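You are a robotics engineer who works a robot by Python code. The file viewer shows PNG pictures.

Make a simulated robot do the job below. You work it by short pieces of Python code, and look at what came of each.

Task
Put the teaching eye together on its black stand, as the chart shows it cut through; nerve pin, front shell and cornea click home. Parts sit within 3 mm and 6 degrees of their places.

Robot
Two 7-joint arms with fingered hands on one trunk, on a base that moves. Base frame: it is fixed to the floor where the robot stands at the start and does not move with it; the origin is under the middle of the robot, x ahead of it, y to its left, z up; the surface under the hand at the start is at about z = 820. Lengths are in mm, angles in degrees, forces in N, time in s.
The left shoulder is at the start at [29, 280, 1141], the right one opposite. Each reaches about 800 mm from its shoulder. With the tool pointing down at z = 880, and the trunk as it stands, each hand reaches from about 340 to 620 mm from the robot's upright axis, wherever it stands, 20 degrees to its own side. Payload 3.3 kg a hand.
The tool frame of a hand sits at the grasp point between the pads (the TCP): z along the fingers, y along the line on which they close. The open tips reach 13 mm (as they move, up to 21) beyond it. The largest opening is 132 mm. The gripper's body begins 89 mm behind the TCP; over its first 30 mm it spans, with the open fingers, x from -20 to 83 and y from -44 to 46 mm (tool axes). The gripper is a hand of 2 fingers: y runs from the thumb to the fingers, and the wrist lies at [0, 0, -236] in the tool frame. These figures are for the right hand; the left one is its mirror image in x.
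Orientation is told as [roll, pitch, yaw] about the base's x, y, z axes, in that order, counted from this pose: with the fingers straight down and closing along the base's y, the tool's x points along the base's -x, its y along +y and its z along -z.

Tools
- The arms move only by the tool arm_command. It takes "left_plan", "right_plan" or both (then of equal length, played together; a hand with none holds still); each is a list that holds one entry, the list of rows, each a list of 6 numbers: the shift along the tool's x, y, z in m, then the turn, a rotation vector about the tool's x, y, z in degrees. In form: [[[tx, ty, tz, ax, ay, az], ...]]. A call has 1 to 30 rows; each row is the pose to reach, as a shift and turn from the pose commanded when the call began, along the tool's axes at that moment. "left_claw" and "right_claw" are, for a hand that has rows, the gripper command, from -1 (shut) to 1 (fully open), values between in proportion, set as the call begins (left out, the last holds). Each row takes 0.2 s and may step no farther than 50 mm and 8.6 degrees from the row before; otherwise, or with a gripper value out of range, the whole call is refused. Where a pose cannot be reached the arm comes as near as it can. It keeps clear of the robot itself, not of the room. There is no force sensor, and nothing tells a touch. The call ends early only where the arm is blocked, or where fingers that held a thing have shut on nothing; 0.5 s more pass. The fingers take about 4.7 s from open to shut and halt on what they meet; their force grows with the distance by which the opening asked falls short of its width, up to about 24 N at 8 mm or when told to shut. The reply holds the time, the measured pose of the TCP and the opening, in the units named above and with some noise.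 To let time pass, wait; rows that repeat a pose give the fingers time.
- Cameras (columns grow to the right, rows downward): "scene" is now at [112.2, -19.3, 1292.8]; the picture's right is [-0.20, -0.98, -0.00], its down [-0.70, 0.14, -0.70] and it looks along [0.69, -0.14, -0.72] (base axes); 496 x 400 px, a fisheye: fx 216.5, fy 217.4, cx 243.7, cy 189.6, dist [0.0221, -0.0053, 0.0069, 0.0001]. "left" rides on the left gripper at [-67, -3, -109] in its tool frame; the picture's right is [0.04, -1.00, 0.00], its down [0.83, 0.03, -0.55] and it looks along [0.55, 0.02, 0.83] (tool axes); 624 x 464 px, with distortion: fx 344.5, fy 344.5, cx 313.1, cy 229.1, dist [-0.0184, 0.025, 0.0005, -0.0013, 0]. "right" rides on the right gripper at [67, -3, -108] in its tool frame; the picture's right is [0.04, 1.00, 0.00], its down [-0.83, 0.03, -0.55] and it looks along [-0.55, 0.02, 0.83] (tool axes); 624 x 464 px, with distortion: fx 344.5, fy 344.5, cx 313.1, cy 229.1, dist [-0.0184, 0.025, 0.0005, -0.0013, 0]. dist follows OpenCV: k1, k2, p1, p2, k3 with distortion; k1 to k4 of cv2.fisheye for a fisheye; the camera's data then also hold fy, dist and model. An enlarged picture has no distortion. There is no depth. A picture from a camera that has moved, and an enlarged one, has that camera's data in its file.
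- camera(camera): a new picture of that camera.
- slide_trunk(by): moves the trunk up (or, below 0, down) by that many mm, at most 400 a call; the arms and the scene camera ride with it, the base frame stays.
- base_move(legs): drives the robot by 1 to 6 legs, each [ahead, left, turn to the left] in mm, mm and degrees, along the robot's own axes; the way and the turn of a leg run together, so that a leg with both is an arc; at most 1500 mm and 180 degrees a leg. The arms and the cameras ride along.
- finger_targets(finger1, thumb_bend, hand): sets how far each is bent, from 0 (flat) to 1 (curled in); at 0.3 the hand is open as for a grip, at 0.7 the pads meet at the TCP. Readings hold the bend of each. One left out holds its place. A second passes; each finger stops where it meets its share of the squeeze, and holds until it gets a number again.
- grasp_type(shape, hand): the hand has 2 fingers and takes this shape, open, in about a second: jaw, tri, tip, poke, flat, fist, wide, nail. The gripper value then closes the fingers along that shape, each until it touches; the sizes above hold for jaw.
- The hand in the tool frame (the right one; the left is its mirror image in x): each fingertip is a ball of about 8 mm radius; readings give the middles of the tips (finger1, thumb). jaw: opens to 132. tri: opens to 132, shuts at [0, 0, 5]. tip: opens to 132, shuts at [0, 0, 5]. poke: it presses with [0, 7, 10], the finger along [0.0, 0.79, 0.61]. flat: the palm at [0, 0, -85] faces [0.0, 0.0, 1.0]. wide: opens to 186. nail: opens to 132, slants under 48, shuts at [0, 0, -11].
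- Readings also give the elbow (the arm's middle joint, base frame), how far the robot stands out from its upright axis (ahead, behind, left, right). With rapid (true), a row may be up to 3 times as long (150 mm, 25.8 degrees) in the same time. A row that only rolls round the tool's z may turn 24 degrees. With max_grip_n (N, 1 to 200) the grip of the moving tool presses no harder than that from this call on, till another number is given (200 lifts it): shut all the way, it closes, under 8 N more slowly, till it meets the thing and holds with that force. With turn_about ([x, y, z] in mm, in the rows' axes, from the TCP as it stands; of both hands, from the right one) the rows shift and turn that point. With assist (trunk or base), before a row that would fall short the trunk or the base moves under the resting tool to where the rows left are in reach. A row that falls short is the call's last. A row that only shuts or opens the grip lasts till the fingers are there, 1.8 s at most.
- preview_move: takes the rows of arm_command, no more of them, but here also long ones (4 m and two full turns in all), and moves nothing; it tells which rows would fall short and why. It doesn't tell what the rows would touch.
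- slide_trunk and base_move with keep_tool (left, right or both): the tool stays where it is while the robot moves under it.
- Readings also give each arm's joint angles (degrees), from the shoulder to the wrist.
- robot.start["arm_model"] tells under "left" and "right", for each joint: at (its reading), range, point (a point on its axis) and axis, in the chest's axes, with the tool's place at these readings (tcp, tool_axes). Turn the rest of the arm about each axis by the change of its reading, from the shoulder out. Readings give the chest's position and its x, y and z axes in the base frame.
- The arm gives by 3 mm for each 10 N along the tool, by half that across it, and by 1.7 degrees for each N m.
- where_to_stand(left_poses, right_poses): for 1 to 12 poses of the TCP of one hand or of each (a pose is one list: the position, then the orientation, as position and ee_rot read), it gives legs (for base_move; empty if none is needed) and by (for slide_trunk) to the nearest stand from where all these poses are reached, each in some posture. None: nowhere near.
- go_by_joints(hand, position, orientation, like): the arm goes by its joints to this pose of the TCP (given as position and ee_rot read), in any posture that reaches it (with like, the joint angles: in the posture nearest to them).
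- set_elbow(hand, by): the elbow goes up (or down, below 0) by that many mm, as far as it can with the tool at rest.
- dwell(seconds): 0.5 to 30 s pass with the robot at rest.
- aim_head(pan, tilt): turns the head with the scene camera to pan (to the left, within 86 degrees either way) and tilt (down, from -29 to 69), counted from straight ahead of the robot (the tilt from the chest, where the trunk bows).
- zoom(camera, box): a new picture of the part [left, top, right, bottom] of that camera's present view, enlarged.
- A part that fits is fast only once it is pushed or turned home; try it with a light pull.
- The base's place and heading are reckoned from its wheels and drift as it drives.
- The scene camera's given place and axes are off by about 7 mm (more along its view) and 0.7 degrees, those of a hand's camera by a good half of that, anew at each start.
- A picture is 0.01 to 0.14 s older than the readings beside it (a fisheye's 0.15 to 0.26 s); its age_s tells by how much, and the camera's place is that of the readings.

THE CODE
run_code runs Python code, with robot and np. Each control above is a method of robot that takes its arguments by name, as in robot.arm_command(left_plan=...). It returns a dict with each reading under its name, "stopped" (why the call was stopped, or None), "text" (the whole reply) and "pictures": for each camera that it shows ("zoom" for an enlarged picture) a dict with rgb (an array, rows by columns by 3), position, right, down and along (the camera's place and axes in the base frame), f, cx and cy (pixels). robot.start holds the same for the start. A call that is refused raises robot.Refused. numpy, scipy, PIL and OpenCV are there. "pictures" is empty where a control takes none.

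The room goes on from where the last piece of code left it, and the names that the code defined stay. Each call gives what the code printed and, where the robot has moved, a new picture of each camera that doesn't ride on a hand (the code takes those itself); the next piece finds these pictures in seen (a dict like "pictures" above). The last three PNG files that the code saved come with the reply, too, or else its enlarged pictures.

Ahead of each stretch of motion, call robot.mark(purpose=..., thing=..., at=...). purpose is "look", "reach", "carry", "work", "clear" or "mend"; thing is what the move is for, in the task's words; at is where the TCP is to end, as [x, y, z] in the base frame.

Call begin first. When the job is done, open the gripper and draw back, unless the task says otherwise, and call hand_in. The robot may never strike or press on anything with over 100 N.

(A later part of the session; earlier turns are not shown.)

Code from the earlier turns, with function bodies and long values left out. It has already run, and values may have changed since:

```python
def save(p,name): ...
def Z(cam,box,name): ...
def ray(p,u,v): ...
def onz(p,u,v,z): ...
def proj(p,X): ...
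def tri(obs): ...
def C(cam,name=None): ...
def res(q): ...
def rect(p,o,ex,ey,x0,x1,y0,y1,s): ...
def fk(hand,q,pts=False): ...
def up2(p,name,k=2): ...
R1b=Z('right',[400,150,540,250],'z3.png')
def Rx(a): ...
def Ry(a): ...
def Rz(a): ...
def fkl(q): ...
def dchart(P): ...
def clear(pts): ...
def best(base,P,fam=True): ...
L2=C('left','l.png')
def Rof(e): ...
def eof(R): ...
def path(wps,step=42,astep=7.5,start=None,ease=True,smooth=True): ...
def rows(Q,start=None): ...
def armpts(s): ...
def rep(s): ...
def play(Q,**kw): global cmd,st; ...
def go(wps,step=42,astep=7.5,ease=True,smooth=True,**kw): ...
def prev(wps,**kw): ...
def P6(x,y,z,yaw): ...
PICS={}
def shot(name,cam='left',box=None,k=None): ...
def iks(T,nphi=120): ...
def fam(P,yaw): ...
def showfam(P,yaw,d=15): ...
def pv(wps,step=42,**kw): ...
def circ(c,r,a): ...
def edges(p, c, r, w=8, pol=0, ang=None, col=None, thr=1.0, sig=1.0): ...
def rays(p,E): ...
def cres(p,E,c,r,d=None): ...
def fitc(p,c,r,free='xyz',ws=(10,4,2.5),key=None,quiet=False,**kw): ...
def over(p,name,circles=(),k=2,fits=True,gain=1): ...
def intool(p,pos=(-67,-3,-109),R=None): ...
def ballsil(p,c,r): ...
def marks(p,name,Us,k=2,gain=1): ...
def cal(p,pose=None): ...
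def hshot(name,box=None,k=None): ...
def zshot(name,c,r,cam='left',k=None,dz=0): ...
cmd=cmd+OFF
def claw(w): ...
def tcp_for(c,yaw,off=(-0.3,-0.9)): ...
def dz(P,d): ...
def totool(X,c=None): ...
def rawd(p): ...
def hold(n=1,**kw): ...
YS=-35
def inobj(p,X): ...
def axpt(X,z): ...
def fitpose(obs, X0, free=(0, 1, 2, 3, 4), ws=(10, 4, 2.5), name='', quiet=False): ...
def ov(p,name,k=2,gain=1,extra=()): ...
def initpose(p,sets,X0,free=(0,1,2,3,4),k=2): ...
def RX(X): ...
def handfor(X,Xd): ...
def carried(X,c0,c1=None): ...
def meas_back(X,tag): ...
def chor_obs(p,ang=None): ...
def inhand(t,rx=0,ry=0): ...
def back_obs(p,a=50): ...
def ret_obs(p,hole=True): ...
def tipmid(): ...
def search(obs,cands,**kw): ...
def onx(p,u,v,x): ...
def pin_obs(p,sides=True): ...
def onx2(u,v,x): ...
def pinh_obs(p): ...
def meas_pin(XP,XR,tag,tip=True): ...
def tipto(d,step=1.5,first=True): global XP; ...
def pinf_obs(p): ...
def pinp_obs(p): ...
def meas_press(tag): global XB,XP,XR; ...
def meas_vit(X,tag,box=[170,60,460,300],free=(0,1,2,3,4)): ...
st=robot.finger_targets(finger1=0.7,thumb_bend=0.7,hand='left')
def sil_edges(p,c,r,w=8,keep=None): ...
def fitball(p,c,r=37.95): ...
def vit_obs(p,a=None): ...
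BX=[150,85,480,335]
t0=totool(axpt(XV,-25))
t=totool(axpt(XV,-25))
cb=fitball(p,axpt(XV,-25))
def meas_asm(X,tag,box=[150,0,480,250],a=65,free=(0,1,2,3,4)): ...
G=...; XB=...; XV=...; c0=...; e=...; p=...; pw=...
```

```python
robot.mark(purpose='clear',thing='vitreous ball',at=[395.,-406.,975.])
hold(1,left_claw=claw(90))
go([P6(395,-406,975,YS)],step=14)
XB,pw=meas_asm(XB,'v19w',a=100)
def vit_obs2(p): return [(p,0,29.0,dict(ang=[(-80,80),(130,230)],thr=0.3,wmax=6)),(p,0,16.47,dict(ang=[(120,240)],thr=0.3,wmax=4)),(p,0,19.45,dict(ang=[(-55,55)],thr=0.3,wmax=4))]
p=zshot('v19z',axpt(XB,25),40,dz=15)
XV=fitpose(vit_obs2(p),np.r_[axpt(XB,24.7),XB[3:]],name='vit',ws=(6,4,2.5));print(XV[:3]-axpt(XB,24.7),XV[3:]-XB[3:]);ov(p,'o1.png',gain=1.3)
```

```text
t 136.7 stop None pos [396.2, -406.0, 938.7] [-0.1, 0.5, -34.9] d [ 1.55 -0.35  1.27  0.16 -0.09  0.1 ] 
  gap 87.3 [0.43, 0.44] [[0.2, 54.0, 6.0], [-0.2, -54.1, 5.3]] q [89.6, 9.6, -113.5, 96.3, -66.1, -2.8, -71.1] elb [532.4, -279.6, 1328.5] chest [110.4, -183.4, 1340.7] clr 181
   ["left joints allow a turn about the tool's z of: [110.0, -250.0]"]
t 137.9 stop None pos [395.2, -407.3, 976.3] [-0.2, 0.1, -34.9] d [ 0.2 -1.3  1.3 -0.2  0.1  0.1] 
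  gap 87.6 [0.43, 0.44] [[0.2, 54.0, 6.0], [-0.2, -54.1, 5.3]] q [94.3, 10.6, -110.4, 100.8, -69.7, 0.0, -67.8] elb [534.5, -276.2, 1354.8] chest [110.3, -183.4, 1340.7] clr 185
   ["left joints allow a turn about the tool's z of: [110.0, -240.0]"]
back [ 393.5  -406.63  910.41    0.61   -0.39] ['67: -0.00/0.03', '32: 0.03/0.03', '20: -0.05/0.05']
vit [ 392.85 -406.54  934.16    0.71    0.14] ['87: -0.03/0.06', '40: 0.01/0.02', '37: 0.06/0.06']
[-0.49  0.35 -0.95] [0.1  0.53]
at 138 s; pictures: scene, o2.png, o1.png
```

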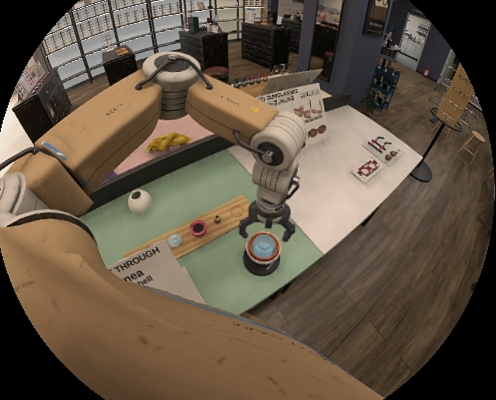

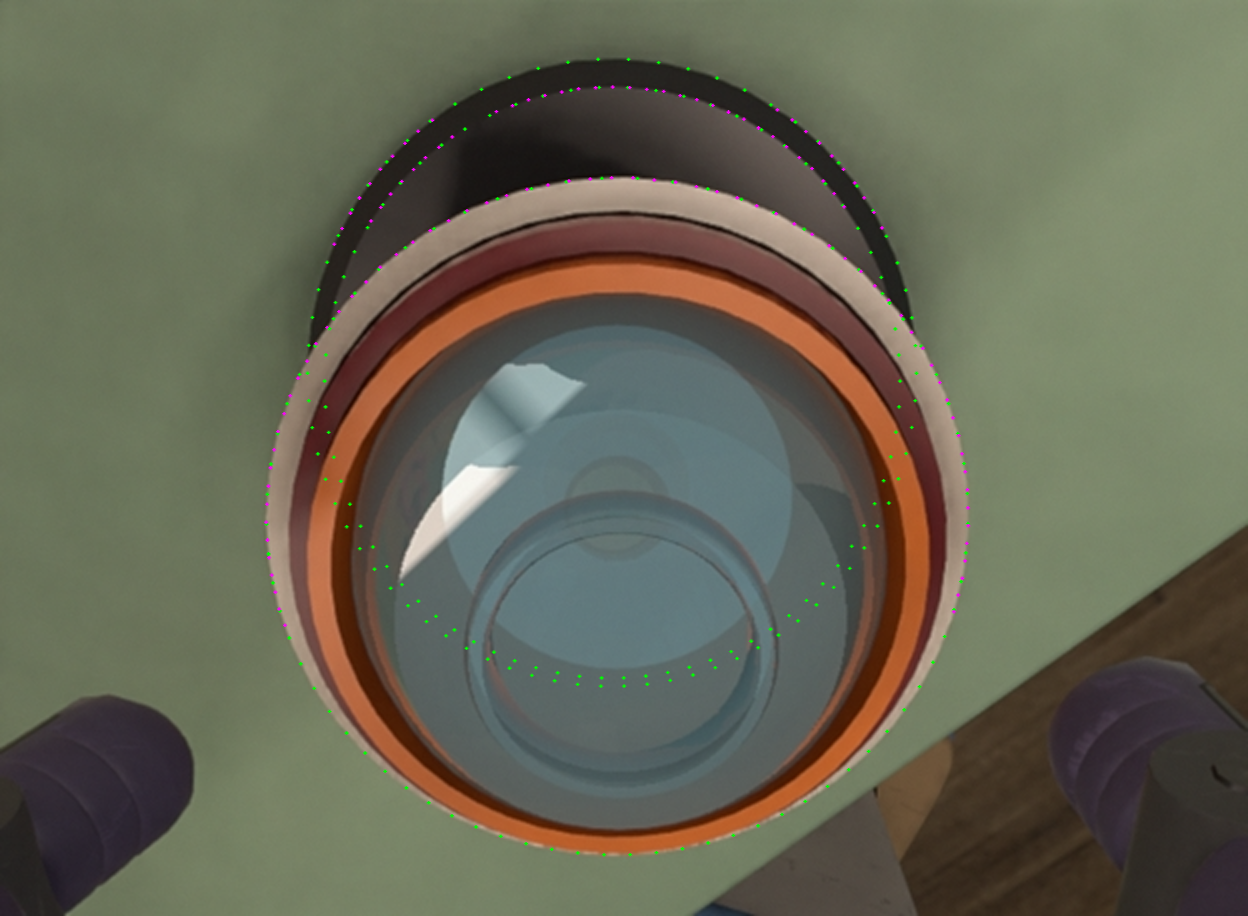

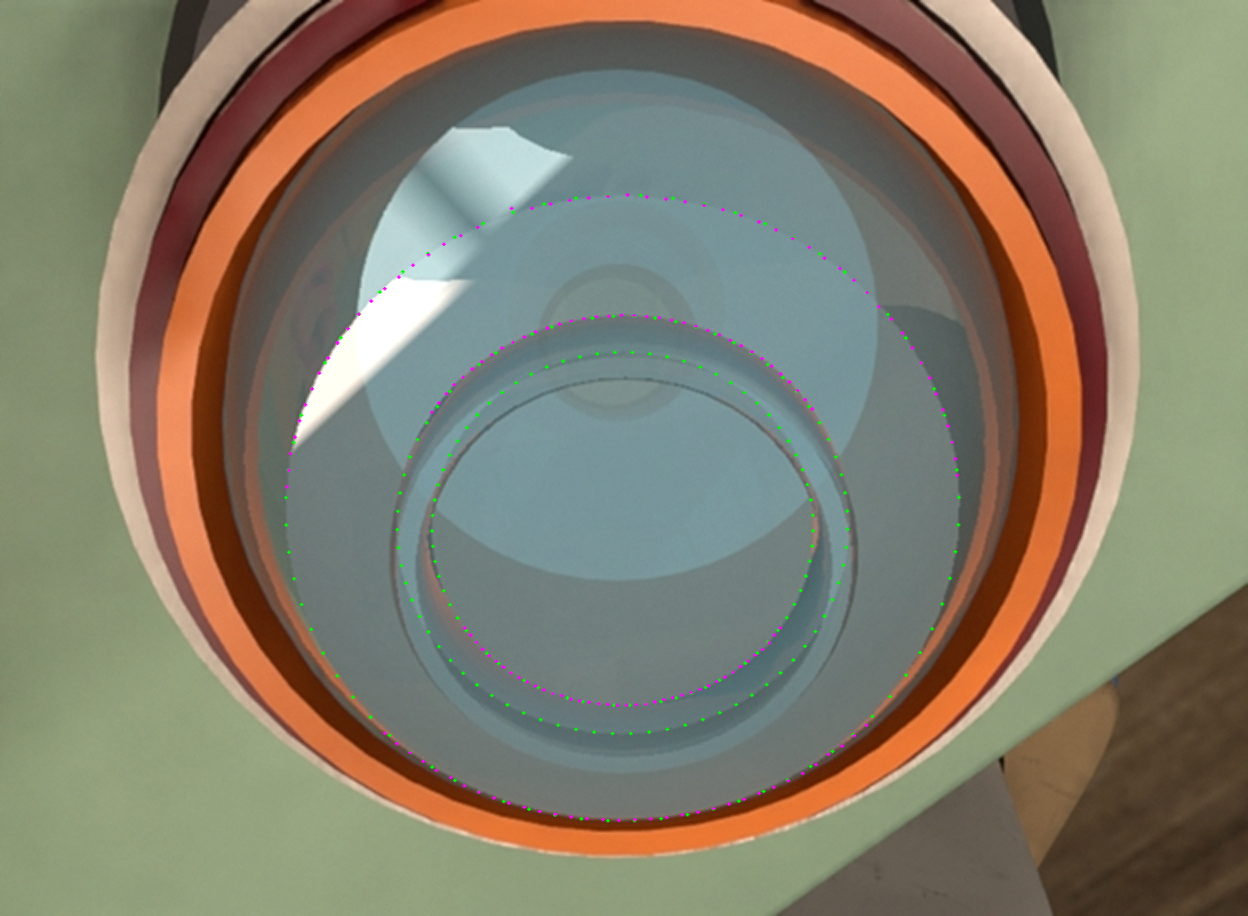

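```python
def vit_obs2(p): return [(p,0,28.8,dict(ang=[(-80,80),(130,230)],thr=0.3,wmax=6)),(p,0,16.38,dict(ang=[(120,240)],thr=0.3,wmax=4)),(p,0,19.38,dict(ang=[(-55,55)],thr=0.3,wmax=4))]
XV=fitpose(vit_obs2(p),XV,name='vit',ws=(4,2.5));DV=XV[:3]-axpt(XB,24.7);print(DV,XV[3:]-XB[3:])
pa=PICS['d0a']
XL=initpose(pa,[(0,16.1,[(265,485),(150,508),(380,525),(418,570),(120,545)])],[565,-105,837,0,0],free=(0,1));print(XL,onz(L2,59,129,843),onz(R1b,630/2,402/2,843),onz(PICS['b0'],822/2,870/2,843))
W1=[P6(560,-320,965,-25),P6(590,-190,925,-15),P6(566,-106,885,-10)]
print(pv(W1+[P6(566,-106,849,-10)]))
print(pv([P6(560,-320,965,-25),P6(600,-160,925,-12),P6(558,-33,880,0),P6(558,-33,846,0)]))
showfam([566,-106,849],-10);showfam([558,-33,846],0)
```

```text
vit [ 393.2  -406.81  935.19    0.63   -0.01] ['86: -0.01/0.04', '40: -0.01/0.02', '37: 0.03/0.03']
[-0.14  0.08  0.08] [0.02 0.38]
[ 561.7  -104.93  837.      0.      0.  ] [ 572.38 -104.93  843.  ] [557.99 -94.07 843.  ] [ 565.84 -102.79  843.  ]
ok
ok
[566, -106, 849] -10
   sw -178 [ -10  -11   43  118   -5 -103   99] clr -47 [ 308  -38 1053]
   sw -161 [   3  -19   66  117  -44 -105  114] clr -51 [ 313 -105 1058]
   sw -142 [  21  -19   92  114  -80 -111  126] clr -49 [ 352 -167 1075]
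   sw  -86 [ 58 -13 106 113  82 -37 -54] clr 56 [ 453 -272 1181]
   sw  -67 [ 72  -7 124 115  64 -31 -59] clr 68 [ 494 -281 1232]
   sw  -46 [ 84   6 142 117  44 -26 -66] clr 68 [ 548 -261 1288]
   sw   34 [  87   69 -146  117  -34  -24  -96] clr 67 [ 645   -3 1311]
   sw   51 [  46   77  -93  116  -50  -28 -102] clr 67 [ 627   46 1274]
   sw   66 [   3   72  -39  115  -64  -31 -107] clr 67 [ 601   76 1234]
   sw   85 [ -12   59  -10  113  -82  -37 -113] clr 68 [ 561   91 1183]
   sw  143 [ -18   21   -1  114   77 -110   69] clr -57 [ 414   59 1074]
   sw  161 [ -18    5   18  117   42 -105   81] clr -51 [ 351   27 1058]
   sw  178 [ -12   -9   38  118    3 -103   96] clr -48 [ 311  -26 1053]
[558, -33, 846] 0
   sw -177 [  -6  -18   65  120   -9 -102   91] clr -53 [ 292  -63 1056]
   sw -158 [  11  -19   92  119  -50 -104  106] clr -50 [ 327 -128 1062]
   sw -142 [  25  -15  111  116  -79 -108  115] clr -54 [ 377 -165 1075]
   sw  -88 [ 57   1 116 116  83 -40 -64] clr 57 [ 509 -229 1171]
   sw  -72 [ 67   8 128 117  69 -36 -68] clr 68 [ 547 -229 1213]
   sw  -55 [ 77  18 140 118  53 -31 -74] clr 68 [ 586 -208 1258]
   sw   31 [  63   87 -126  120  -31  -28 -104] clr 68 [ 617   85 1308]
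   sw   49 [ -44   77   -5  119  -48  -30 -110] clr 68 [ 581  129 1273]
   sw   67 [ -44   62   10  118  -65  -34 -116] clr 68 [ 538  154 1228]
   sw   87 [ -37   47   21  116  -83  -40 -121] clr 55 [ 490  153 1173]
   sw  139 [ -26   14   14  116   82 -109   59] clr -50 [ 370   81 1078]
   sw  158 [ -22   -2   32  119   48 -104   70] clr -51 [ 316   32 1062]
   sw  176 [ -12  -15   55  120    7 -102   85] clr -53 [ 290  -36 1057]
at 138 s; pictures: scene
```

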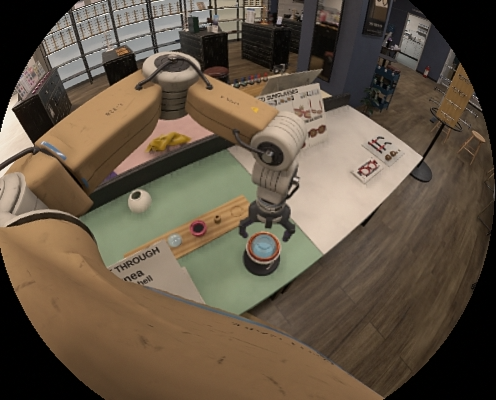

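```python
XB2=XB.copy();XV2=XV.copy()
robot.mark(purpose='reach',thing='lens',at=[564.,-104.,849.])
W1=[P6(555,-325,970,-30),P6(592,-195,925,-26),P6(565,-104,882,-25)]
print(pv(W1+[P6(565,-104,849,-25)]))
go(W1,step=32,left_claw=claw(44))
b=hshot('l0',k=2);p=zshot('l0z',[564,-104,849],26,dz=20,k=2)
```

```text
ok
t 141.9 stop None pos [563.8, -104.4, 882.1] [0.0, 0.1, -24.8] d [-1.2 -0.4  0.1  0.   0.1  0.2] 
  gap 43.6 [0.57, 0.57] [[-0.3, 29.4, 5.0], [0.5, -31.3, 5.3]] q [77.7, 79.6, -123.9, 123.9, -50.1, -25.7, -111.9] elb [632.4, 45.2, 1308.7] chest [112.0, -181.9, 1339.9] clr 72
   ["left joints allow a turn about the tool's z of: [60.0, -280.0]"]
at 142 s; pictures: scene, l0.png, l0z.png
```

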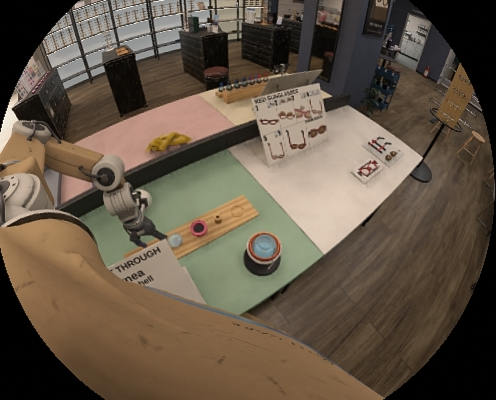

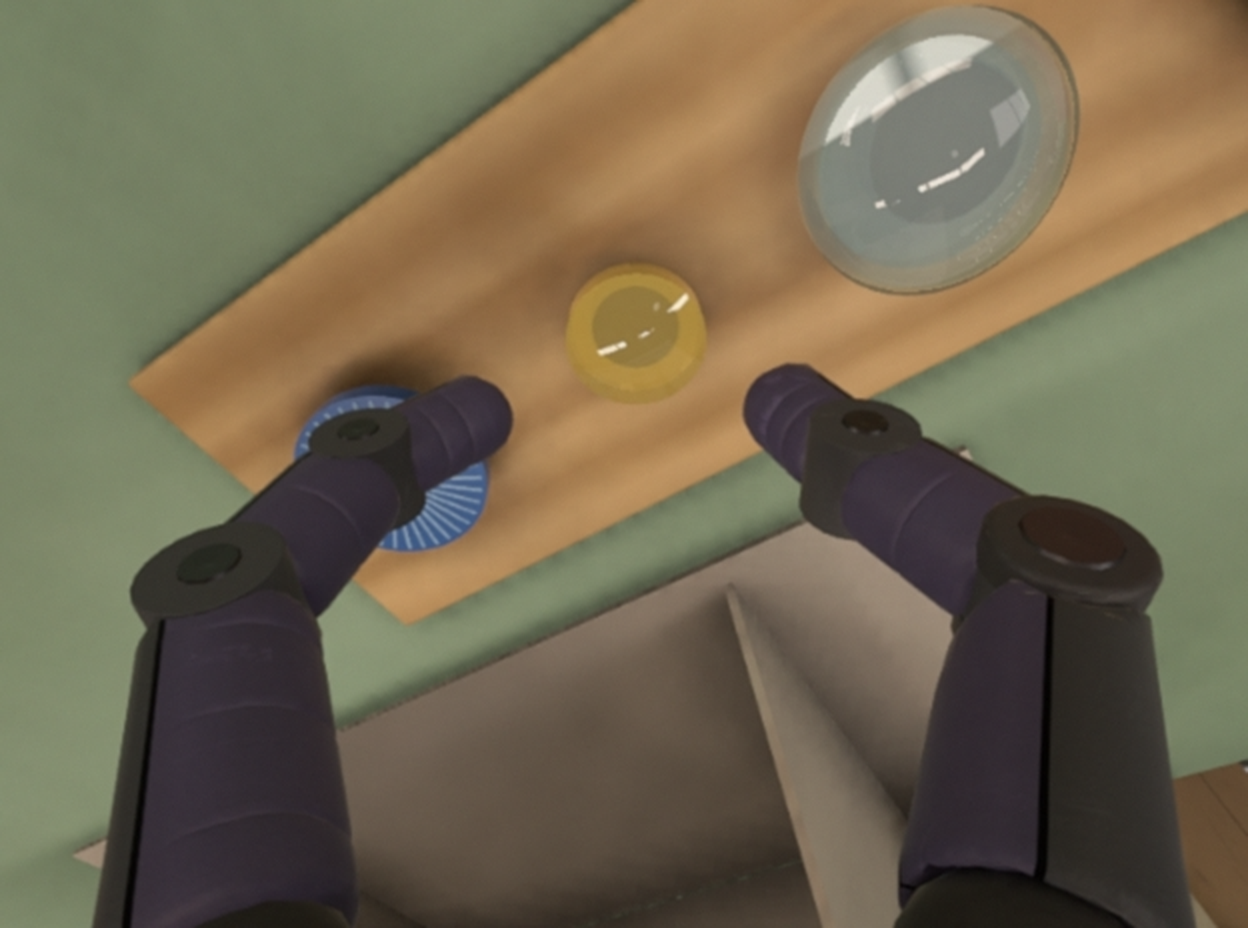

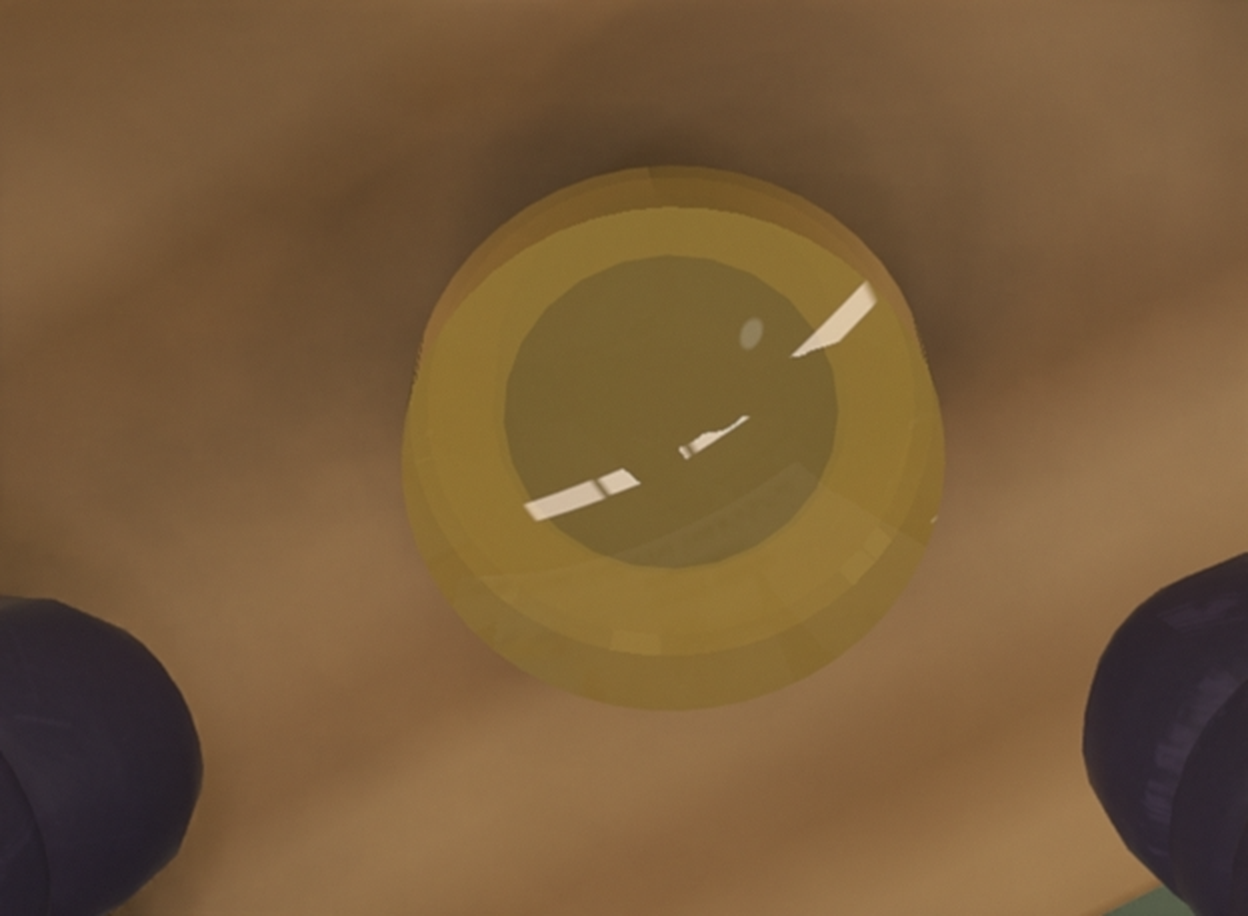

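```python
def lens_obs(p,wood=True): return [(p,8.5,16,dict(col=[0.6,-1,0.4],ang=[(-55,55),(115,245)],thr=0.3)),(p,0.3,16,dict(col=[0,-0.7,1],ang=[(-55,55)],thr=0.3))]
XL=initpose(p,[(8.5,16,[(403,470),(945,460),(675,711),(672,207),(470,622),(880,615)])],[564,-104,837,0.3,-0.2],free=(0,1,2));print(XL)
XL=fitpose(lens_obs(p)[:1],XL,free=(0,1,2),name='lens',ws=(4,2.5));XL=fitpose(lens_obs(p),XL,free=(0,1,2),name='lens',ws=(4,2.5));print(totool(XL))
print(fitc(p,XL[:3],10.4,'xyr',pol=1,key='ped',ws=(6,2.5)))
hshot('l0c',box=[390,0,550,155],k=2)
G=tcp_for([XL[0],XL[1],XL[2]+6.3+4.5],-25,off=(0.2,-1.4))
go([dz(G,16),G],step=6)
p=zshot('l1z',XL[:3]+[0,0,8],34,dz=12);XL=fitpose(lens_obs(p),XL,free=(0,1,2),name='lens',ws=(12,5,2.5));print(totool(XL));ov(p,'o1.png')
```

```text
[ 565.2  -107.96  836.71    0.3    -0.2 ]
lens [ 565.47 -108.    837.32    0.3    -0.2 ] ['81: -0.00/0.01']
lens [ 565.44 -107.98  837.25    0.3    -0.2 ] ['81: 0.01/0.02', '23: -0.22/0.22']
[-2.08 -3.42 44.75]
l0z ped [ 565.39 -107.95  837.25   10.27] n 88/89 rms 0.03
[ 565.39 -107.95  837.25   10.27]
t 143.6 stop None pos [565.6, -106.9, 847.3] [0.1, 0.2, -24.8] d [-0.61 -0.1  -0.75  0.1   0.2   0.2 ] 
  gap 43.6 [0.57, 0.57] [[-0.3, 29.4, 5.0], [0.5, -31.3, 5.3]] q [71.5, 74.5, -125.2, 117.2, -41.7, -26.1, -114.9] elb [637.3, 27.8, 1293.8] chest [112.1, -182.1, 1339.9] clr 69
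   ["left joints allow a turn about the tool's z of: [60.0, -290.0]"]
lens [ 565.53 -107.83  837.51    0.3    -0.2 ] ['80: 0.00/0.02', '17: -0.30/0.30']
[ 0.18 -1.23 10.55]
at 144 s; pictures: scene, l0c.png, o1.png
```

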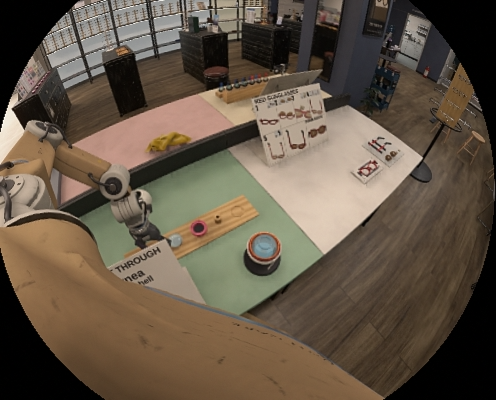

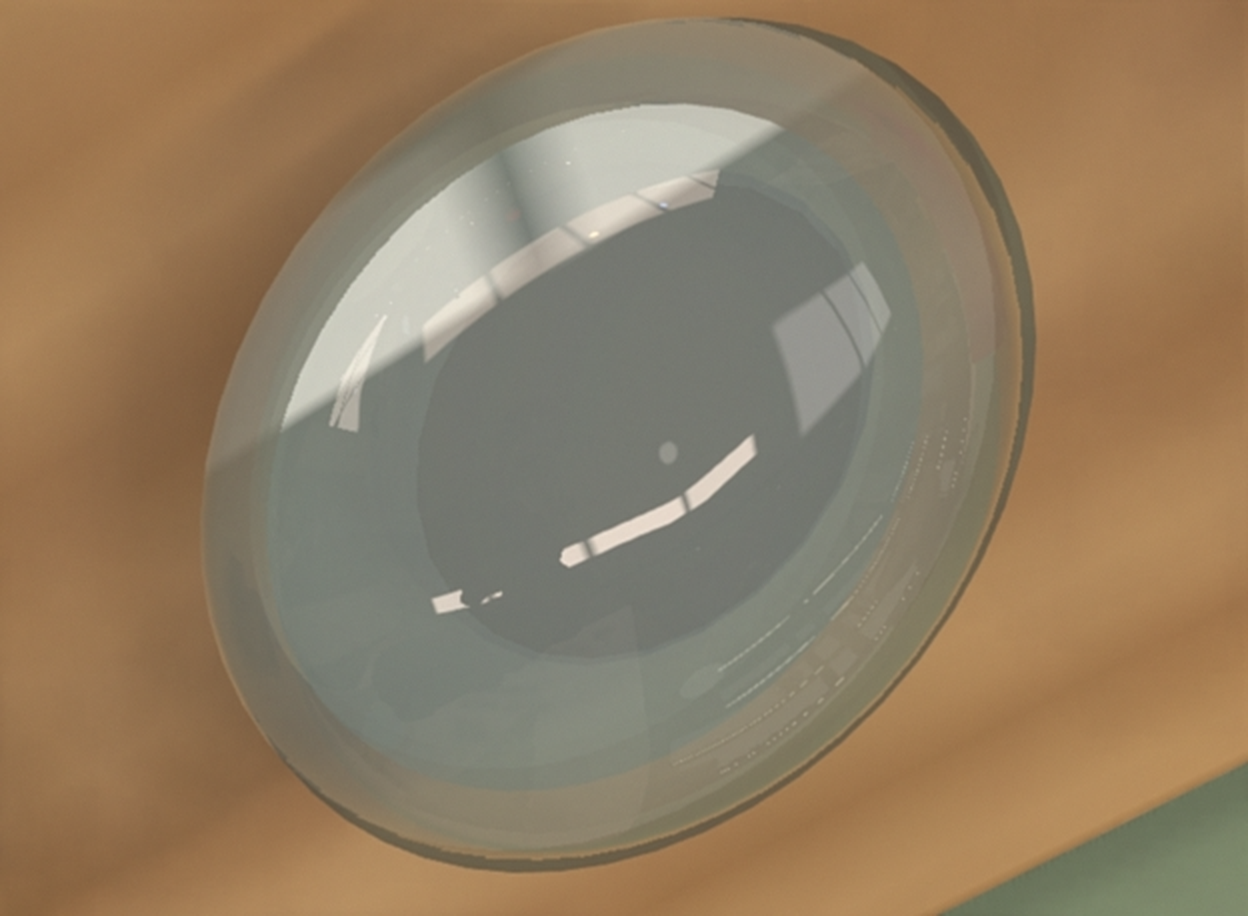

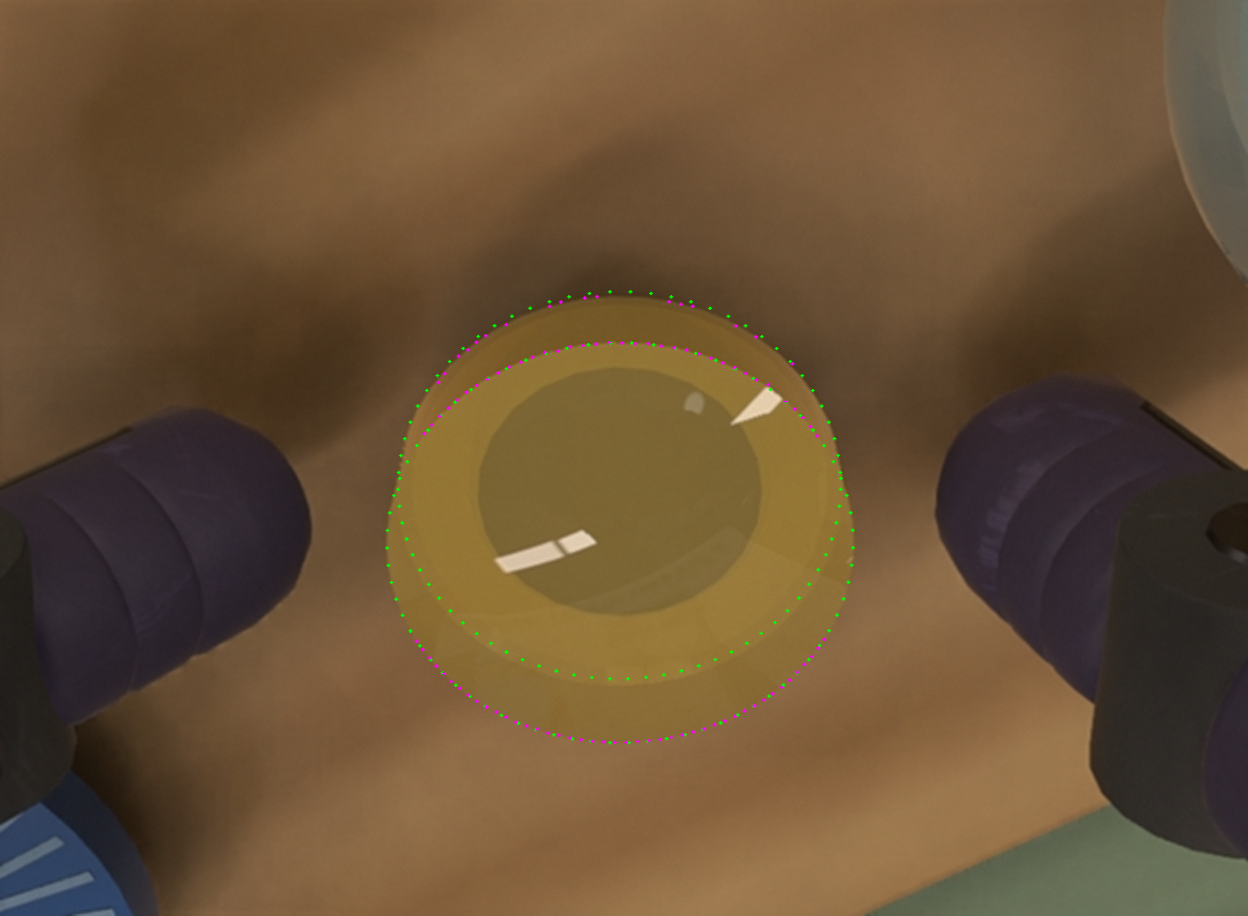

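```python
def lens_obs(p,wood=True): return [(p,8,16,dict(col=[0.6,-1,0.4] if wood else None,ang=[(-50,50),(125,235)],thr=0.3)),(p,0.2,16,dict(col=[0,-0.7,1] if wood else [-0.7,0,1],ang=[(-50,50)],thr=0.3))]
XL=XL+[0,0,0.5,0,0]
LB=[235,140,395,265]
hold(1,left_claw=-1,max_grip_n=8)
p=hshot('l2z',box=LB);XL=fitpose(lens_obs(p),XL,free=(0,1,2),name='lens',ws=(14,5,2.5));t0=totool(XL);print(t0);ov(p,'o1.png')
if 25<st['left_finger_gap']<32 and abs(t0[2]-10)<1.5:
    robot.mark(purpose='carry',thing='lens',at=[395.,-406.,957.])
    c0=cmd.copy();go([cmd+[3,0,22,0,0,0]],step=7)
    p=hshot('l3z',box=LB);XL=fitpose(lens_obs(p),carried(XL,c0),free=(0,1,2),name='lens',ws=(14,5,2.5));XL=fitpose(lens_obs(p),XL,name='lens',ws=(4,2.5));t=totool(XL);print(t);ov(p,'o2.png')
```

```text
t 145.0 stop None pos [565.7, -107.1, 847.5] [0.1, 0.1, -24.8] d [-0.51 -0.3  -0.55  0.1   0.1   0.2 ] 
  gap 28.6 [0.62, 0.61] [[-0.2, 21.0, 4.8], [-0.1, -22.0, 3.6]] q [71.5, 74.6, -125.1, 117.2, -41.6, -26.1, -114.9] elb [632.4, 28.4, 1292.9] chest [112.1, -182.0, 1339.9] clr 69
   ["left joints allow a turn about the tool's z of: [60.0, -290.0]"]
lens [ 565.34 -107.66  838.41    0.3    -0.2 ] ['70: 0.01/0.02', '26: -0.11/0.12']
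[ 0.42 -1.15  9.64]
t 146.4 stop None pos [569.2, -106.8, 870.9] [0.0, 0.1, -24.8] d [-0.01 -0.    0.85  0.    0.1   0.2 ] 
  gap 28.6 [0.62, 0.61] [[-0.2, 21.0, 4.8], [-0.1, -22.0, 3.6]] q [75.1, 77.9, -123.4, 120.8, -47.4, -25.3, -113.4] elb [633.6, 38.5, 1302.9] chest [112.1, -182.0, 1339.9] clr 74
   ["left joints allow a turn about the tool's z of: [60.0, -280.0]"]
lens [ 568.28 -107.55  860.29    0.3    -0.2 ] ['70: 0.02/0.03', '34: -0.08/0.08']
lens [ 568.   -107.4   859.84    0.49    0.41] ['70: 0.01/0.03', '34: -0.02/0.04']
[ 0.85 -1.06 10.21]
at 146 s; pictures: scene, o1.png, o2.png
```

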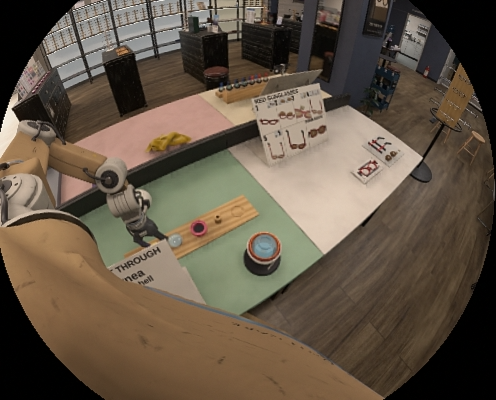

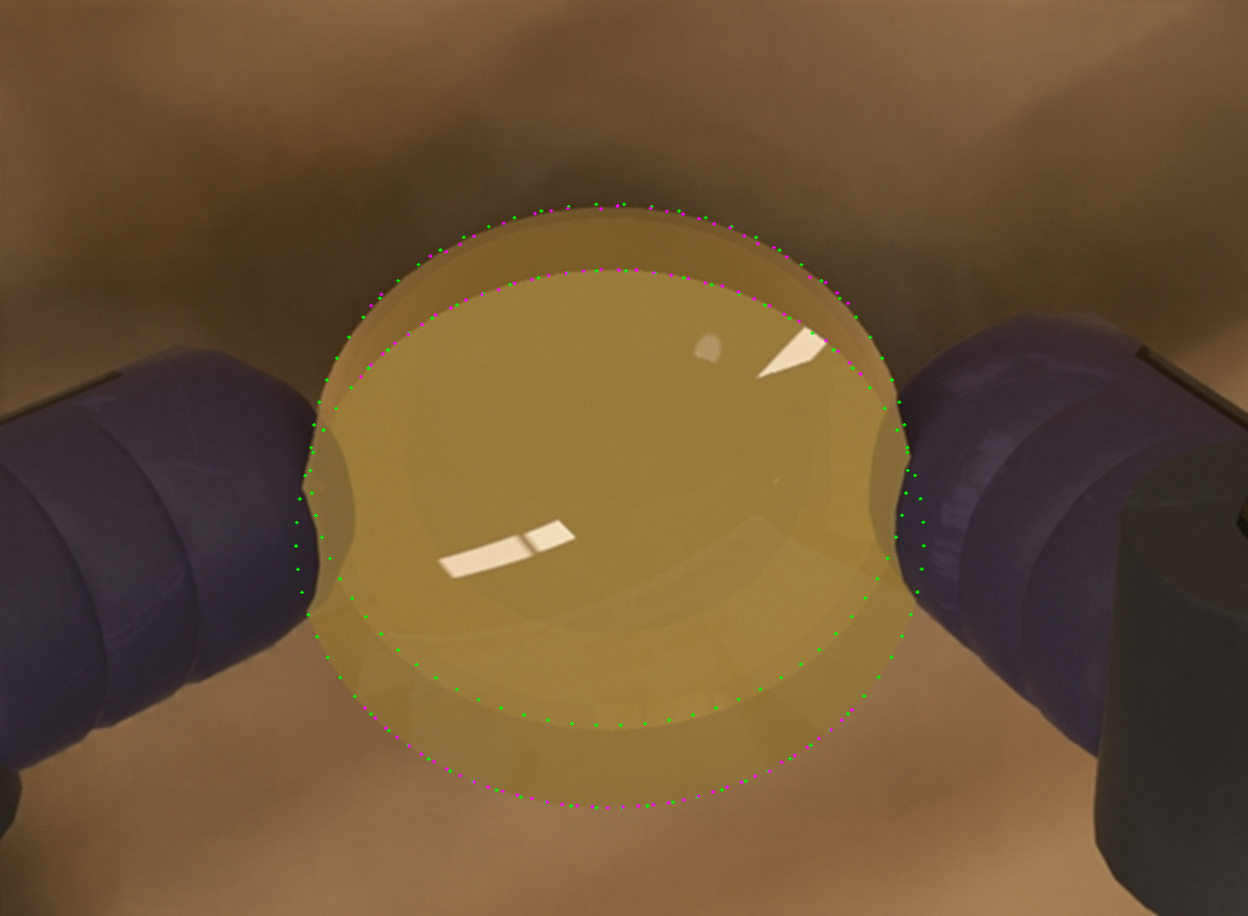

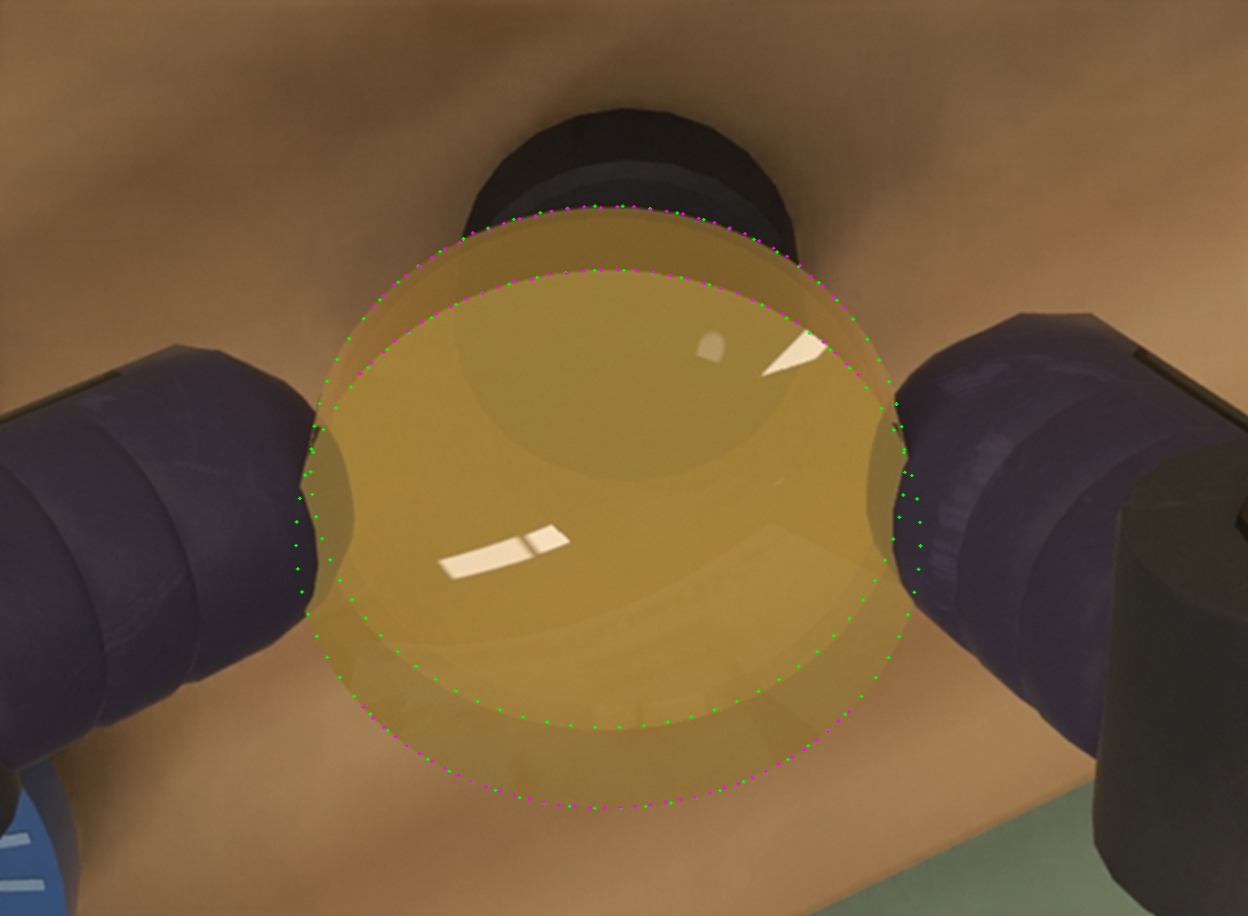

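```python
XL=fitpose(lens_obs(p),np.r_[inhand([0.6,-1.08,9.95])[:3],0.3,-0.1],free=(0,1),name='lens',ws=(4,2.5));TL=totool(XL);print(TL)
G=tcp_for([393.5,-407,975],YS,off=TL[:2])
c0=cmd.copy();go([P6(592,-195,925,-26),P6(555,-325,972,-30),G],step=28)
XL=carried(XL,c0)
XB,pw=meas_asm(XB,'l4w',a=95)
p=hshot('l4z',box=[215,100,415,265])
XL=fitpose(lens_obs(p,False),XL,free=(0,1),name='lens',ws=(5,2.5));print(totool(XL))
def col_obs(p): return [(p,0,28.8,dict(ang=[(-80,80)],thr=0.3,wmax=6)),(p,0,19.38,dict(ang=[(-55,55)],thr=0.3,wmax=4))]
XV=fitpose(col_obs(p),np.r_[axpt(XB,24.7)+DV,XB[3:]],free=(0,1),name='vit',ws=(5,2.5));print(XV[:3]-axpt(XB,24.7),'lens-collar',XL[:3]-axpt(XV,8))
ov(p,'o1.png',gain=1.3)
```

```text
lens [ 568.16 -107.49  860.1     0.3    -0.1 ] ['70: 0.03/0.04', '34: -0.04/0.05']
[ 0.66 -1.08  9.95]
t 151.0 stop None pos [394.9, -407.2, 974.9] [-0.1, 0.0, -34.8] d [ 0.25 -0.7  -0.1  -0.1   0.    0.2 ] 
  gap 28.6 [0.62, 0.61] [[-0.2, 21.0, 4.8], [-0.1, -22.0, 3.6]] q [94.2, 10.2, -110.9, 100.3, -69.2, 0.2, -67.9] elb [533.8, -275.6, 1353.4] chest [110.0, -182.7, 1343.4] clr 185
   ["left joints allow a turn about the tool's z of: [110.0, -240.0]"]
back [ 394.04 -406.59  910.74    0.49   -0.4 ] ['64: -0.01/0.03', '33: 0.04/0.04', '20: -0.05/0.05']
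lens [ 393.54 -407.02  965.05    0.28   -0.15] ['71: 0.03/0.03', '34: -0.16/0.16']
[ 0.61 -1.07  9.95]
vit [ 393.72 -406.73  935.51    0.49   -0.4 ] ['52: -0.03/0.03', '37: 0.03/0.03']
[-0.14  0.07  0.08] lens-collar [-0.13 -0.22 21.54]
at 151 s; pictures: scene, o2.png, o1.png
```

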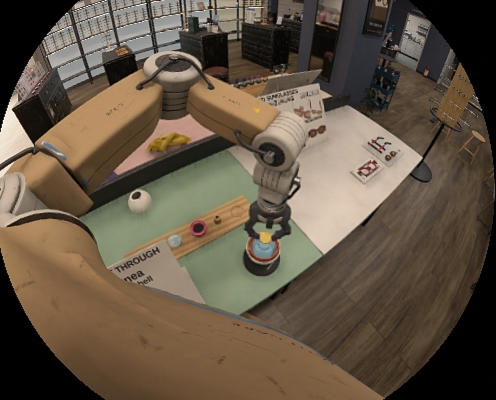

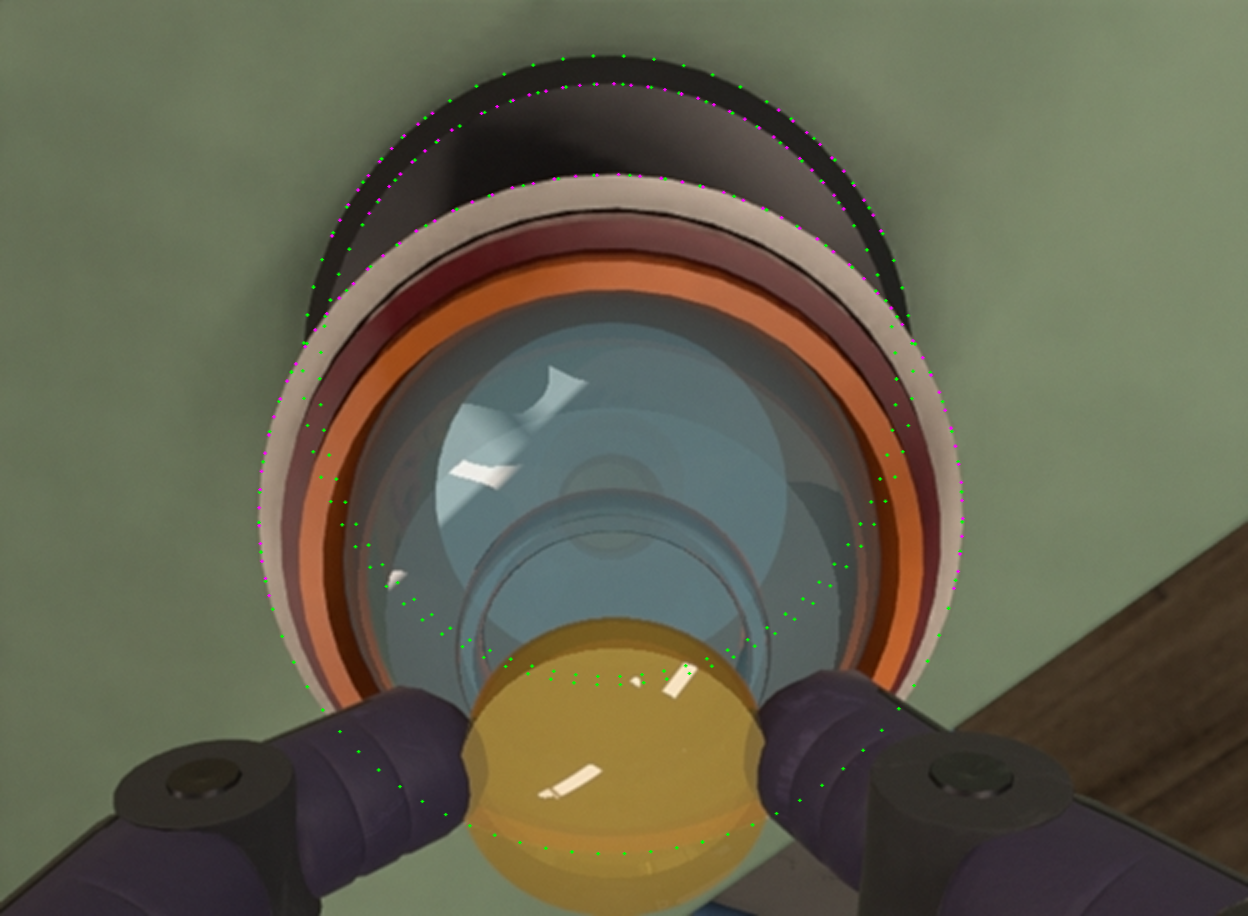

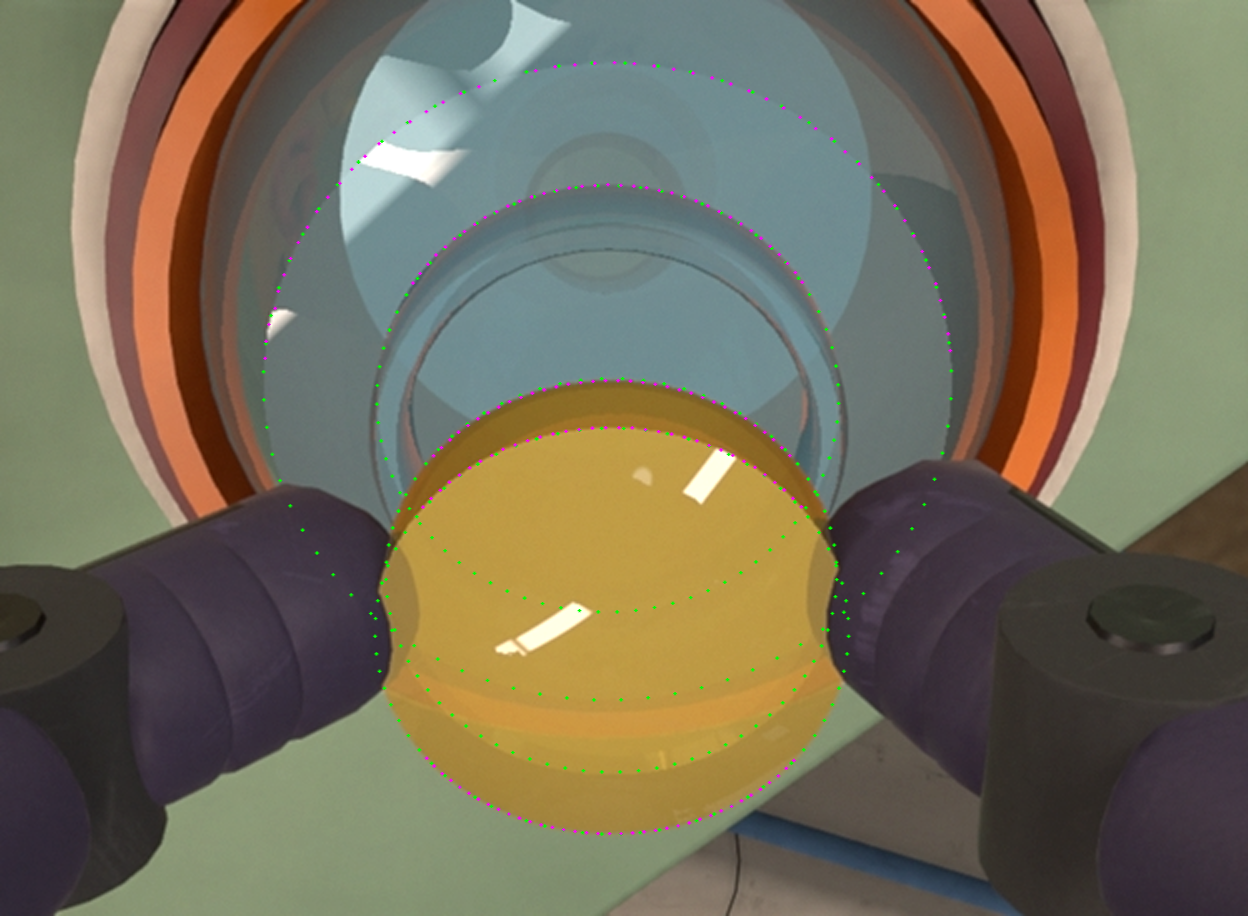

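```python
def meas_l(tag):
    global XB,XV,XL
    XB,pw=meas_asm(XB,tag+'w',a=75)
    p=hshot(tag+'z',box=[215,100,415,265])
    XL=fitpose(lens_obs(p,False)[:1],XL,free=(0,1),name='lens',ws=(5,2.5))
    XV=fitpose(col_obs(p),np.r_[axpt(XB,24.7)+DV,XB[3:]],free=(0,1),name='vit',ws=(5,2.5));e=XL[:3]-axpt(XV,8);print(totool(XL),XV[:3]-axpt(XB,24.7),'lens-collar',e)
    ov(p,'o1.png',gain=1.3);return e
def shift(d,step=3,X=None):
    G=cmd+np.r_[d,0,0,0];c0=cmd.copy()
    go([np.r_[G[:2],c0[2]+0.4*d[2],G[3:]],G] if abs(d[2])>1.5 else [G],step=step)
    return carried(X,c0) if X is not None else None
e=XL[:3]-axpt(XV,8)
XL=shift([0,0,7]-e,5,XL);e=meas_l('l5')
XL=shift([0,0,3.3]-e,1.5,XL);e=meas_l('l6')
```

```text
t 152.1 stop None pos [397.0, -408.4, 960.6] [-0.1, 0.0, -34.8] d [ 2.22 -2.12  0.14 -0.1   0.    0.2 ] 
  gap 28.6 [0.62, 0.61] [[-0.2, 21.0, 4.8], [-0.1, -22.0, 3.6]] q [92.5, 10.0, -112.0, 99.1, -68.1, -1.3, -68.9] elb [531.0, -276.9, 1343.2] chest [109.9, -182.8, 1343.3] clr 183
   ["left joints allow a turn about the tool's z of: [110.0, -240.0]"]
back [ 393.41 -407.6   910.12    0.44   -0.35] ['50: 0.00/0.03', '32: 0.03/0.04', '20: -0.04/0.04']
lens [ 393.7  -406.8   950.51    0.28   -0.15] ['68: 0.02/0.02']
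vit [ 393.12 -407.74  934.9     0.44   -0.35] ['50: -0.03/0.03', '37: 0.03/0.03']
[ 0.59 -1.05  9.95] [-0.14  0.05  0.08] lens-collar [0.63 1.   7.61]
t 153.5 stop None pos [395.0, -409.1, 956.5] [-0.1, 0.0, -34.8] d [ 0.84 -1.82  0.35 -0.1   0.    0.2 ] 
  gap 28.6 [0.62, 0.61] [[-0.2, 21.0, 4.8], [-0.1, -22.0, 3.6]] q [91.9, 9.6, -112.3, 98.3, -67.8, -1.7, -69.3] elb [531.1, -280.6, 1341.3] chest [109.9, -182.8, 1343.4] clr 183
   ["left joints allow a turn about the tool's z of: [110.0, -240.0]"]
back [ 393.54 -407.44  910.14    0.47   -0.38] ['50: -0.00/0.02', '32: 0.03/0.04', '20: -0.05/0.05']
lens [ 393.08 -407.8   946.2     0.28   -0.15] ['66: 0.03/0.03']
vit [ 393.23 -407.59  934.91    0.47   -0.38] ['50: -0.03/0.03', '37: 0.03/0.03']
[ 0.58 -1.05  9.95] [-0.14  0.05  0.08] lens-collar [-0.1  -0.14  3.28]
at 154 s; pictures: scene, o2.png, o1.png
```

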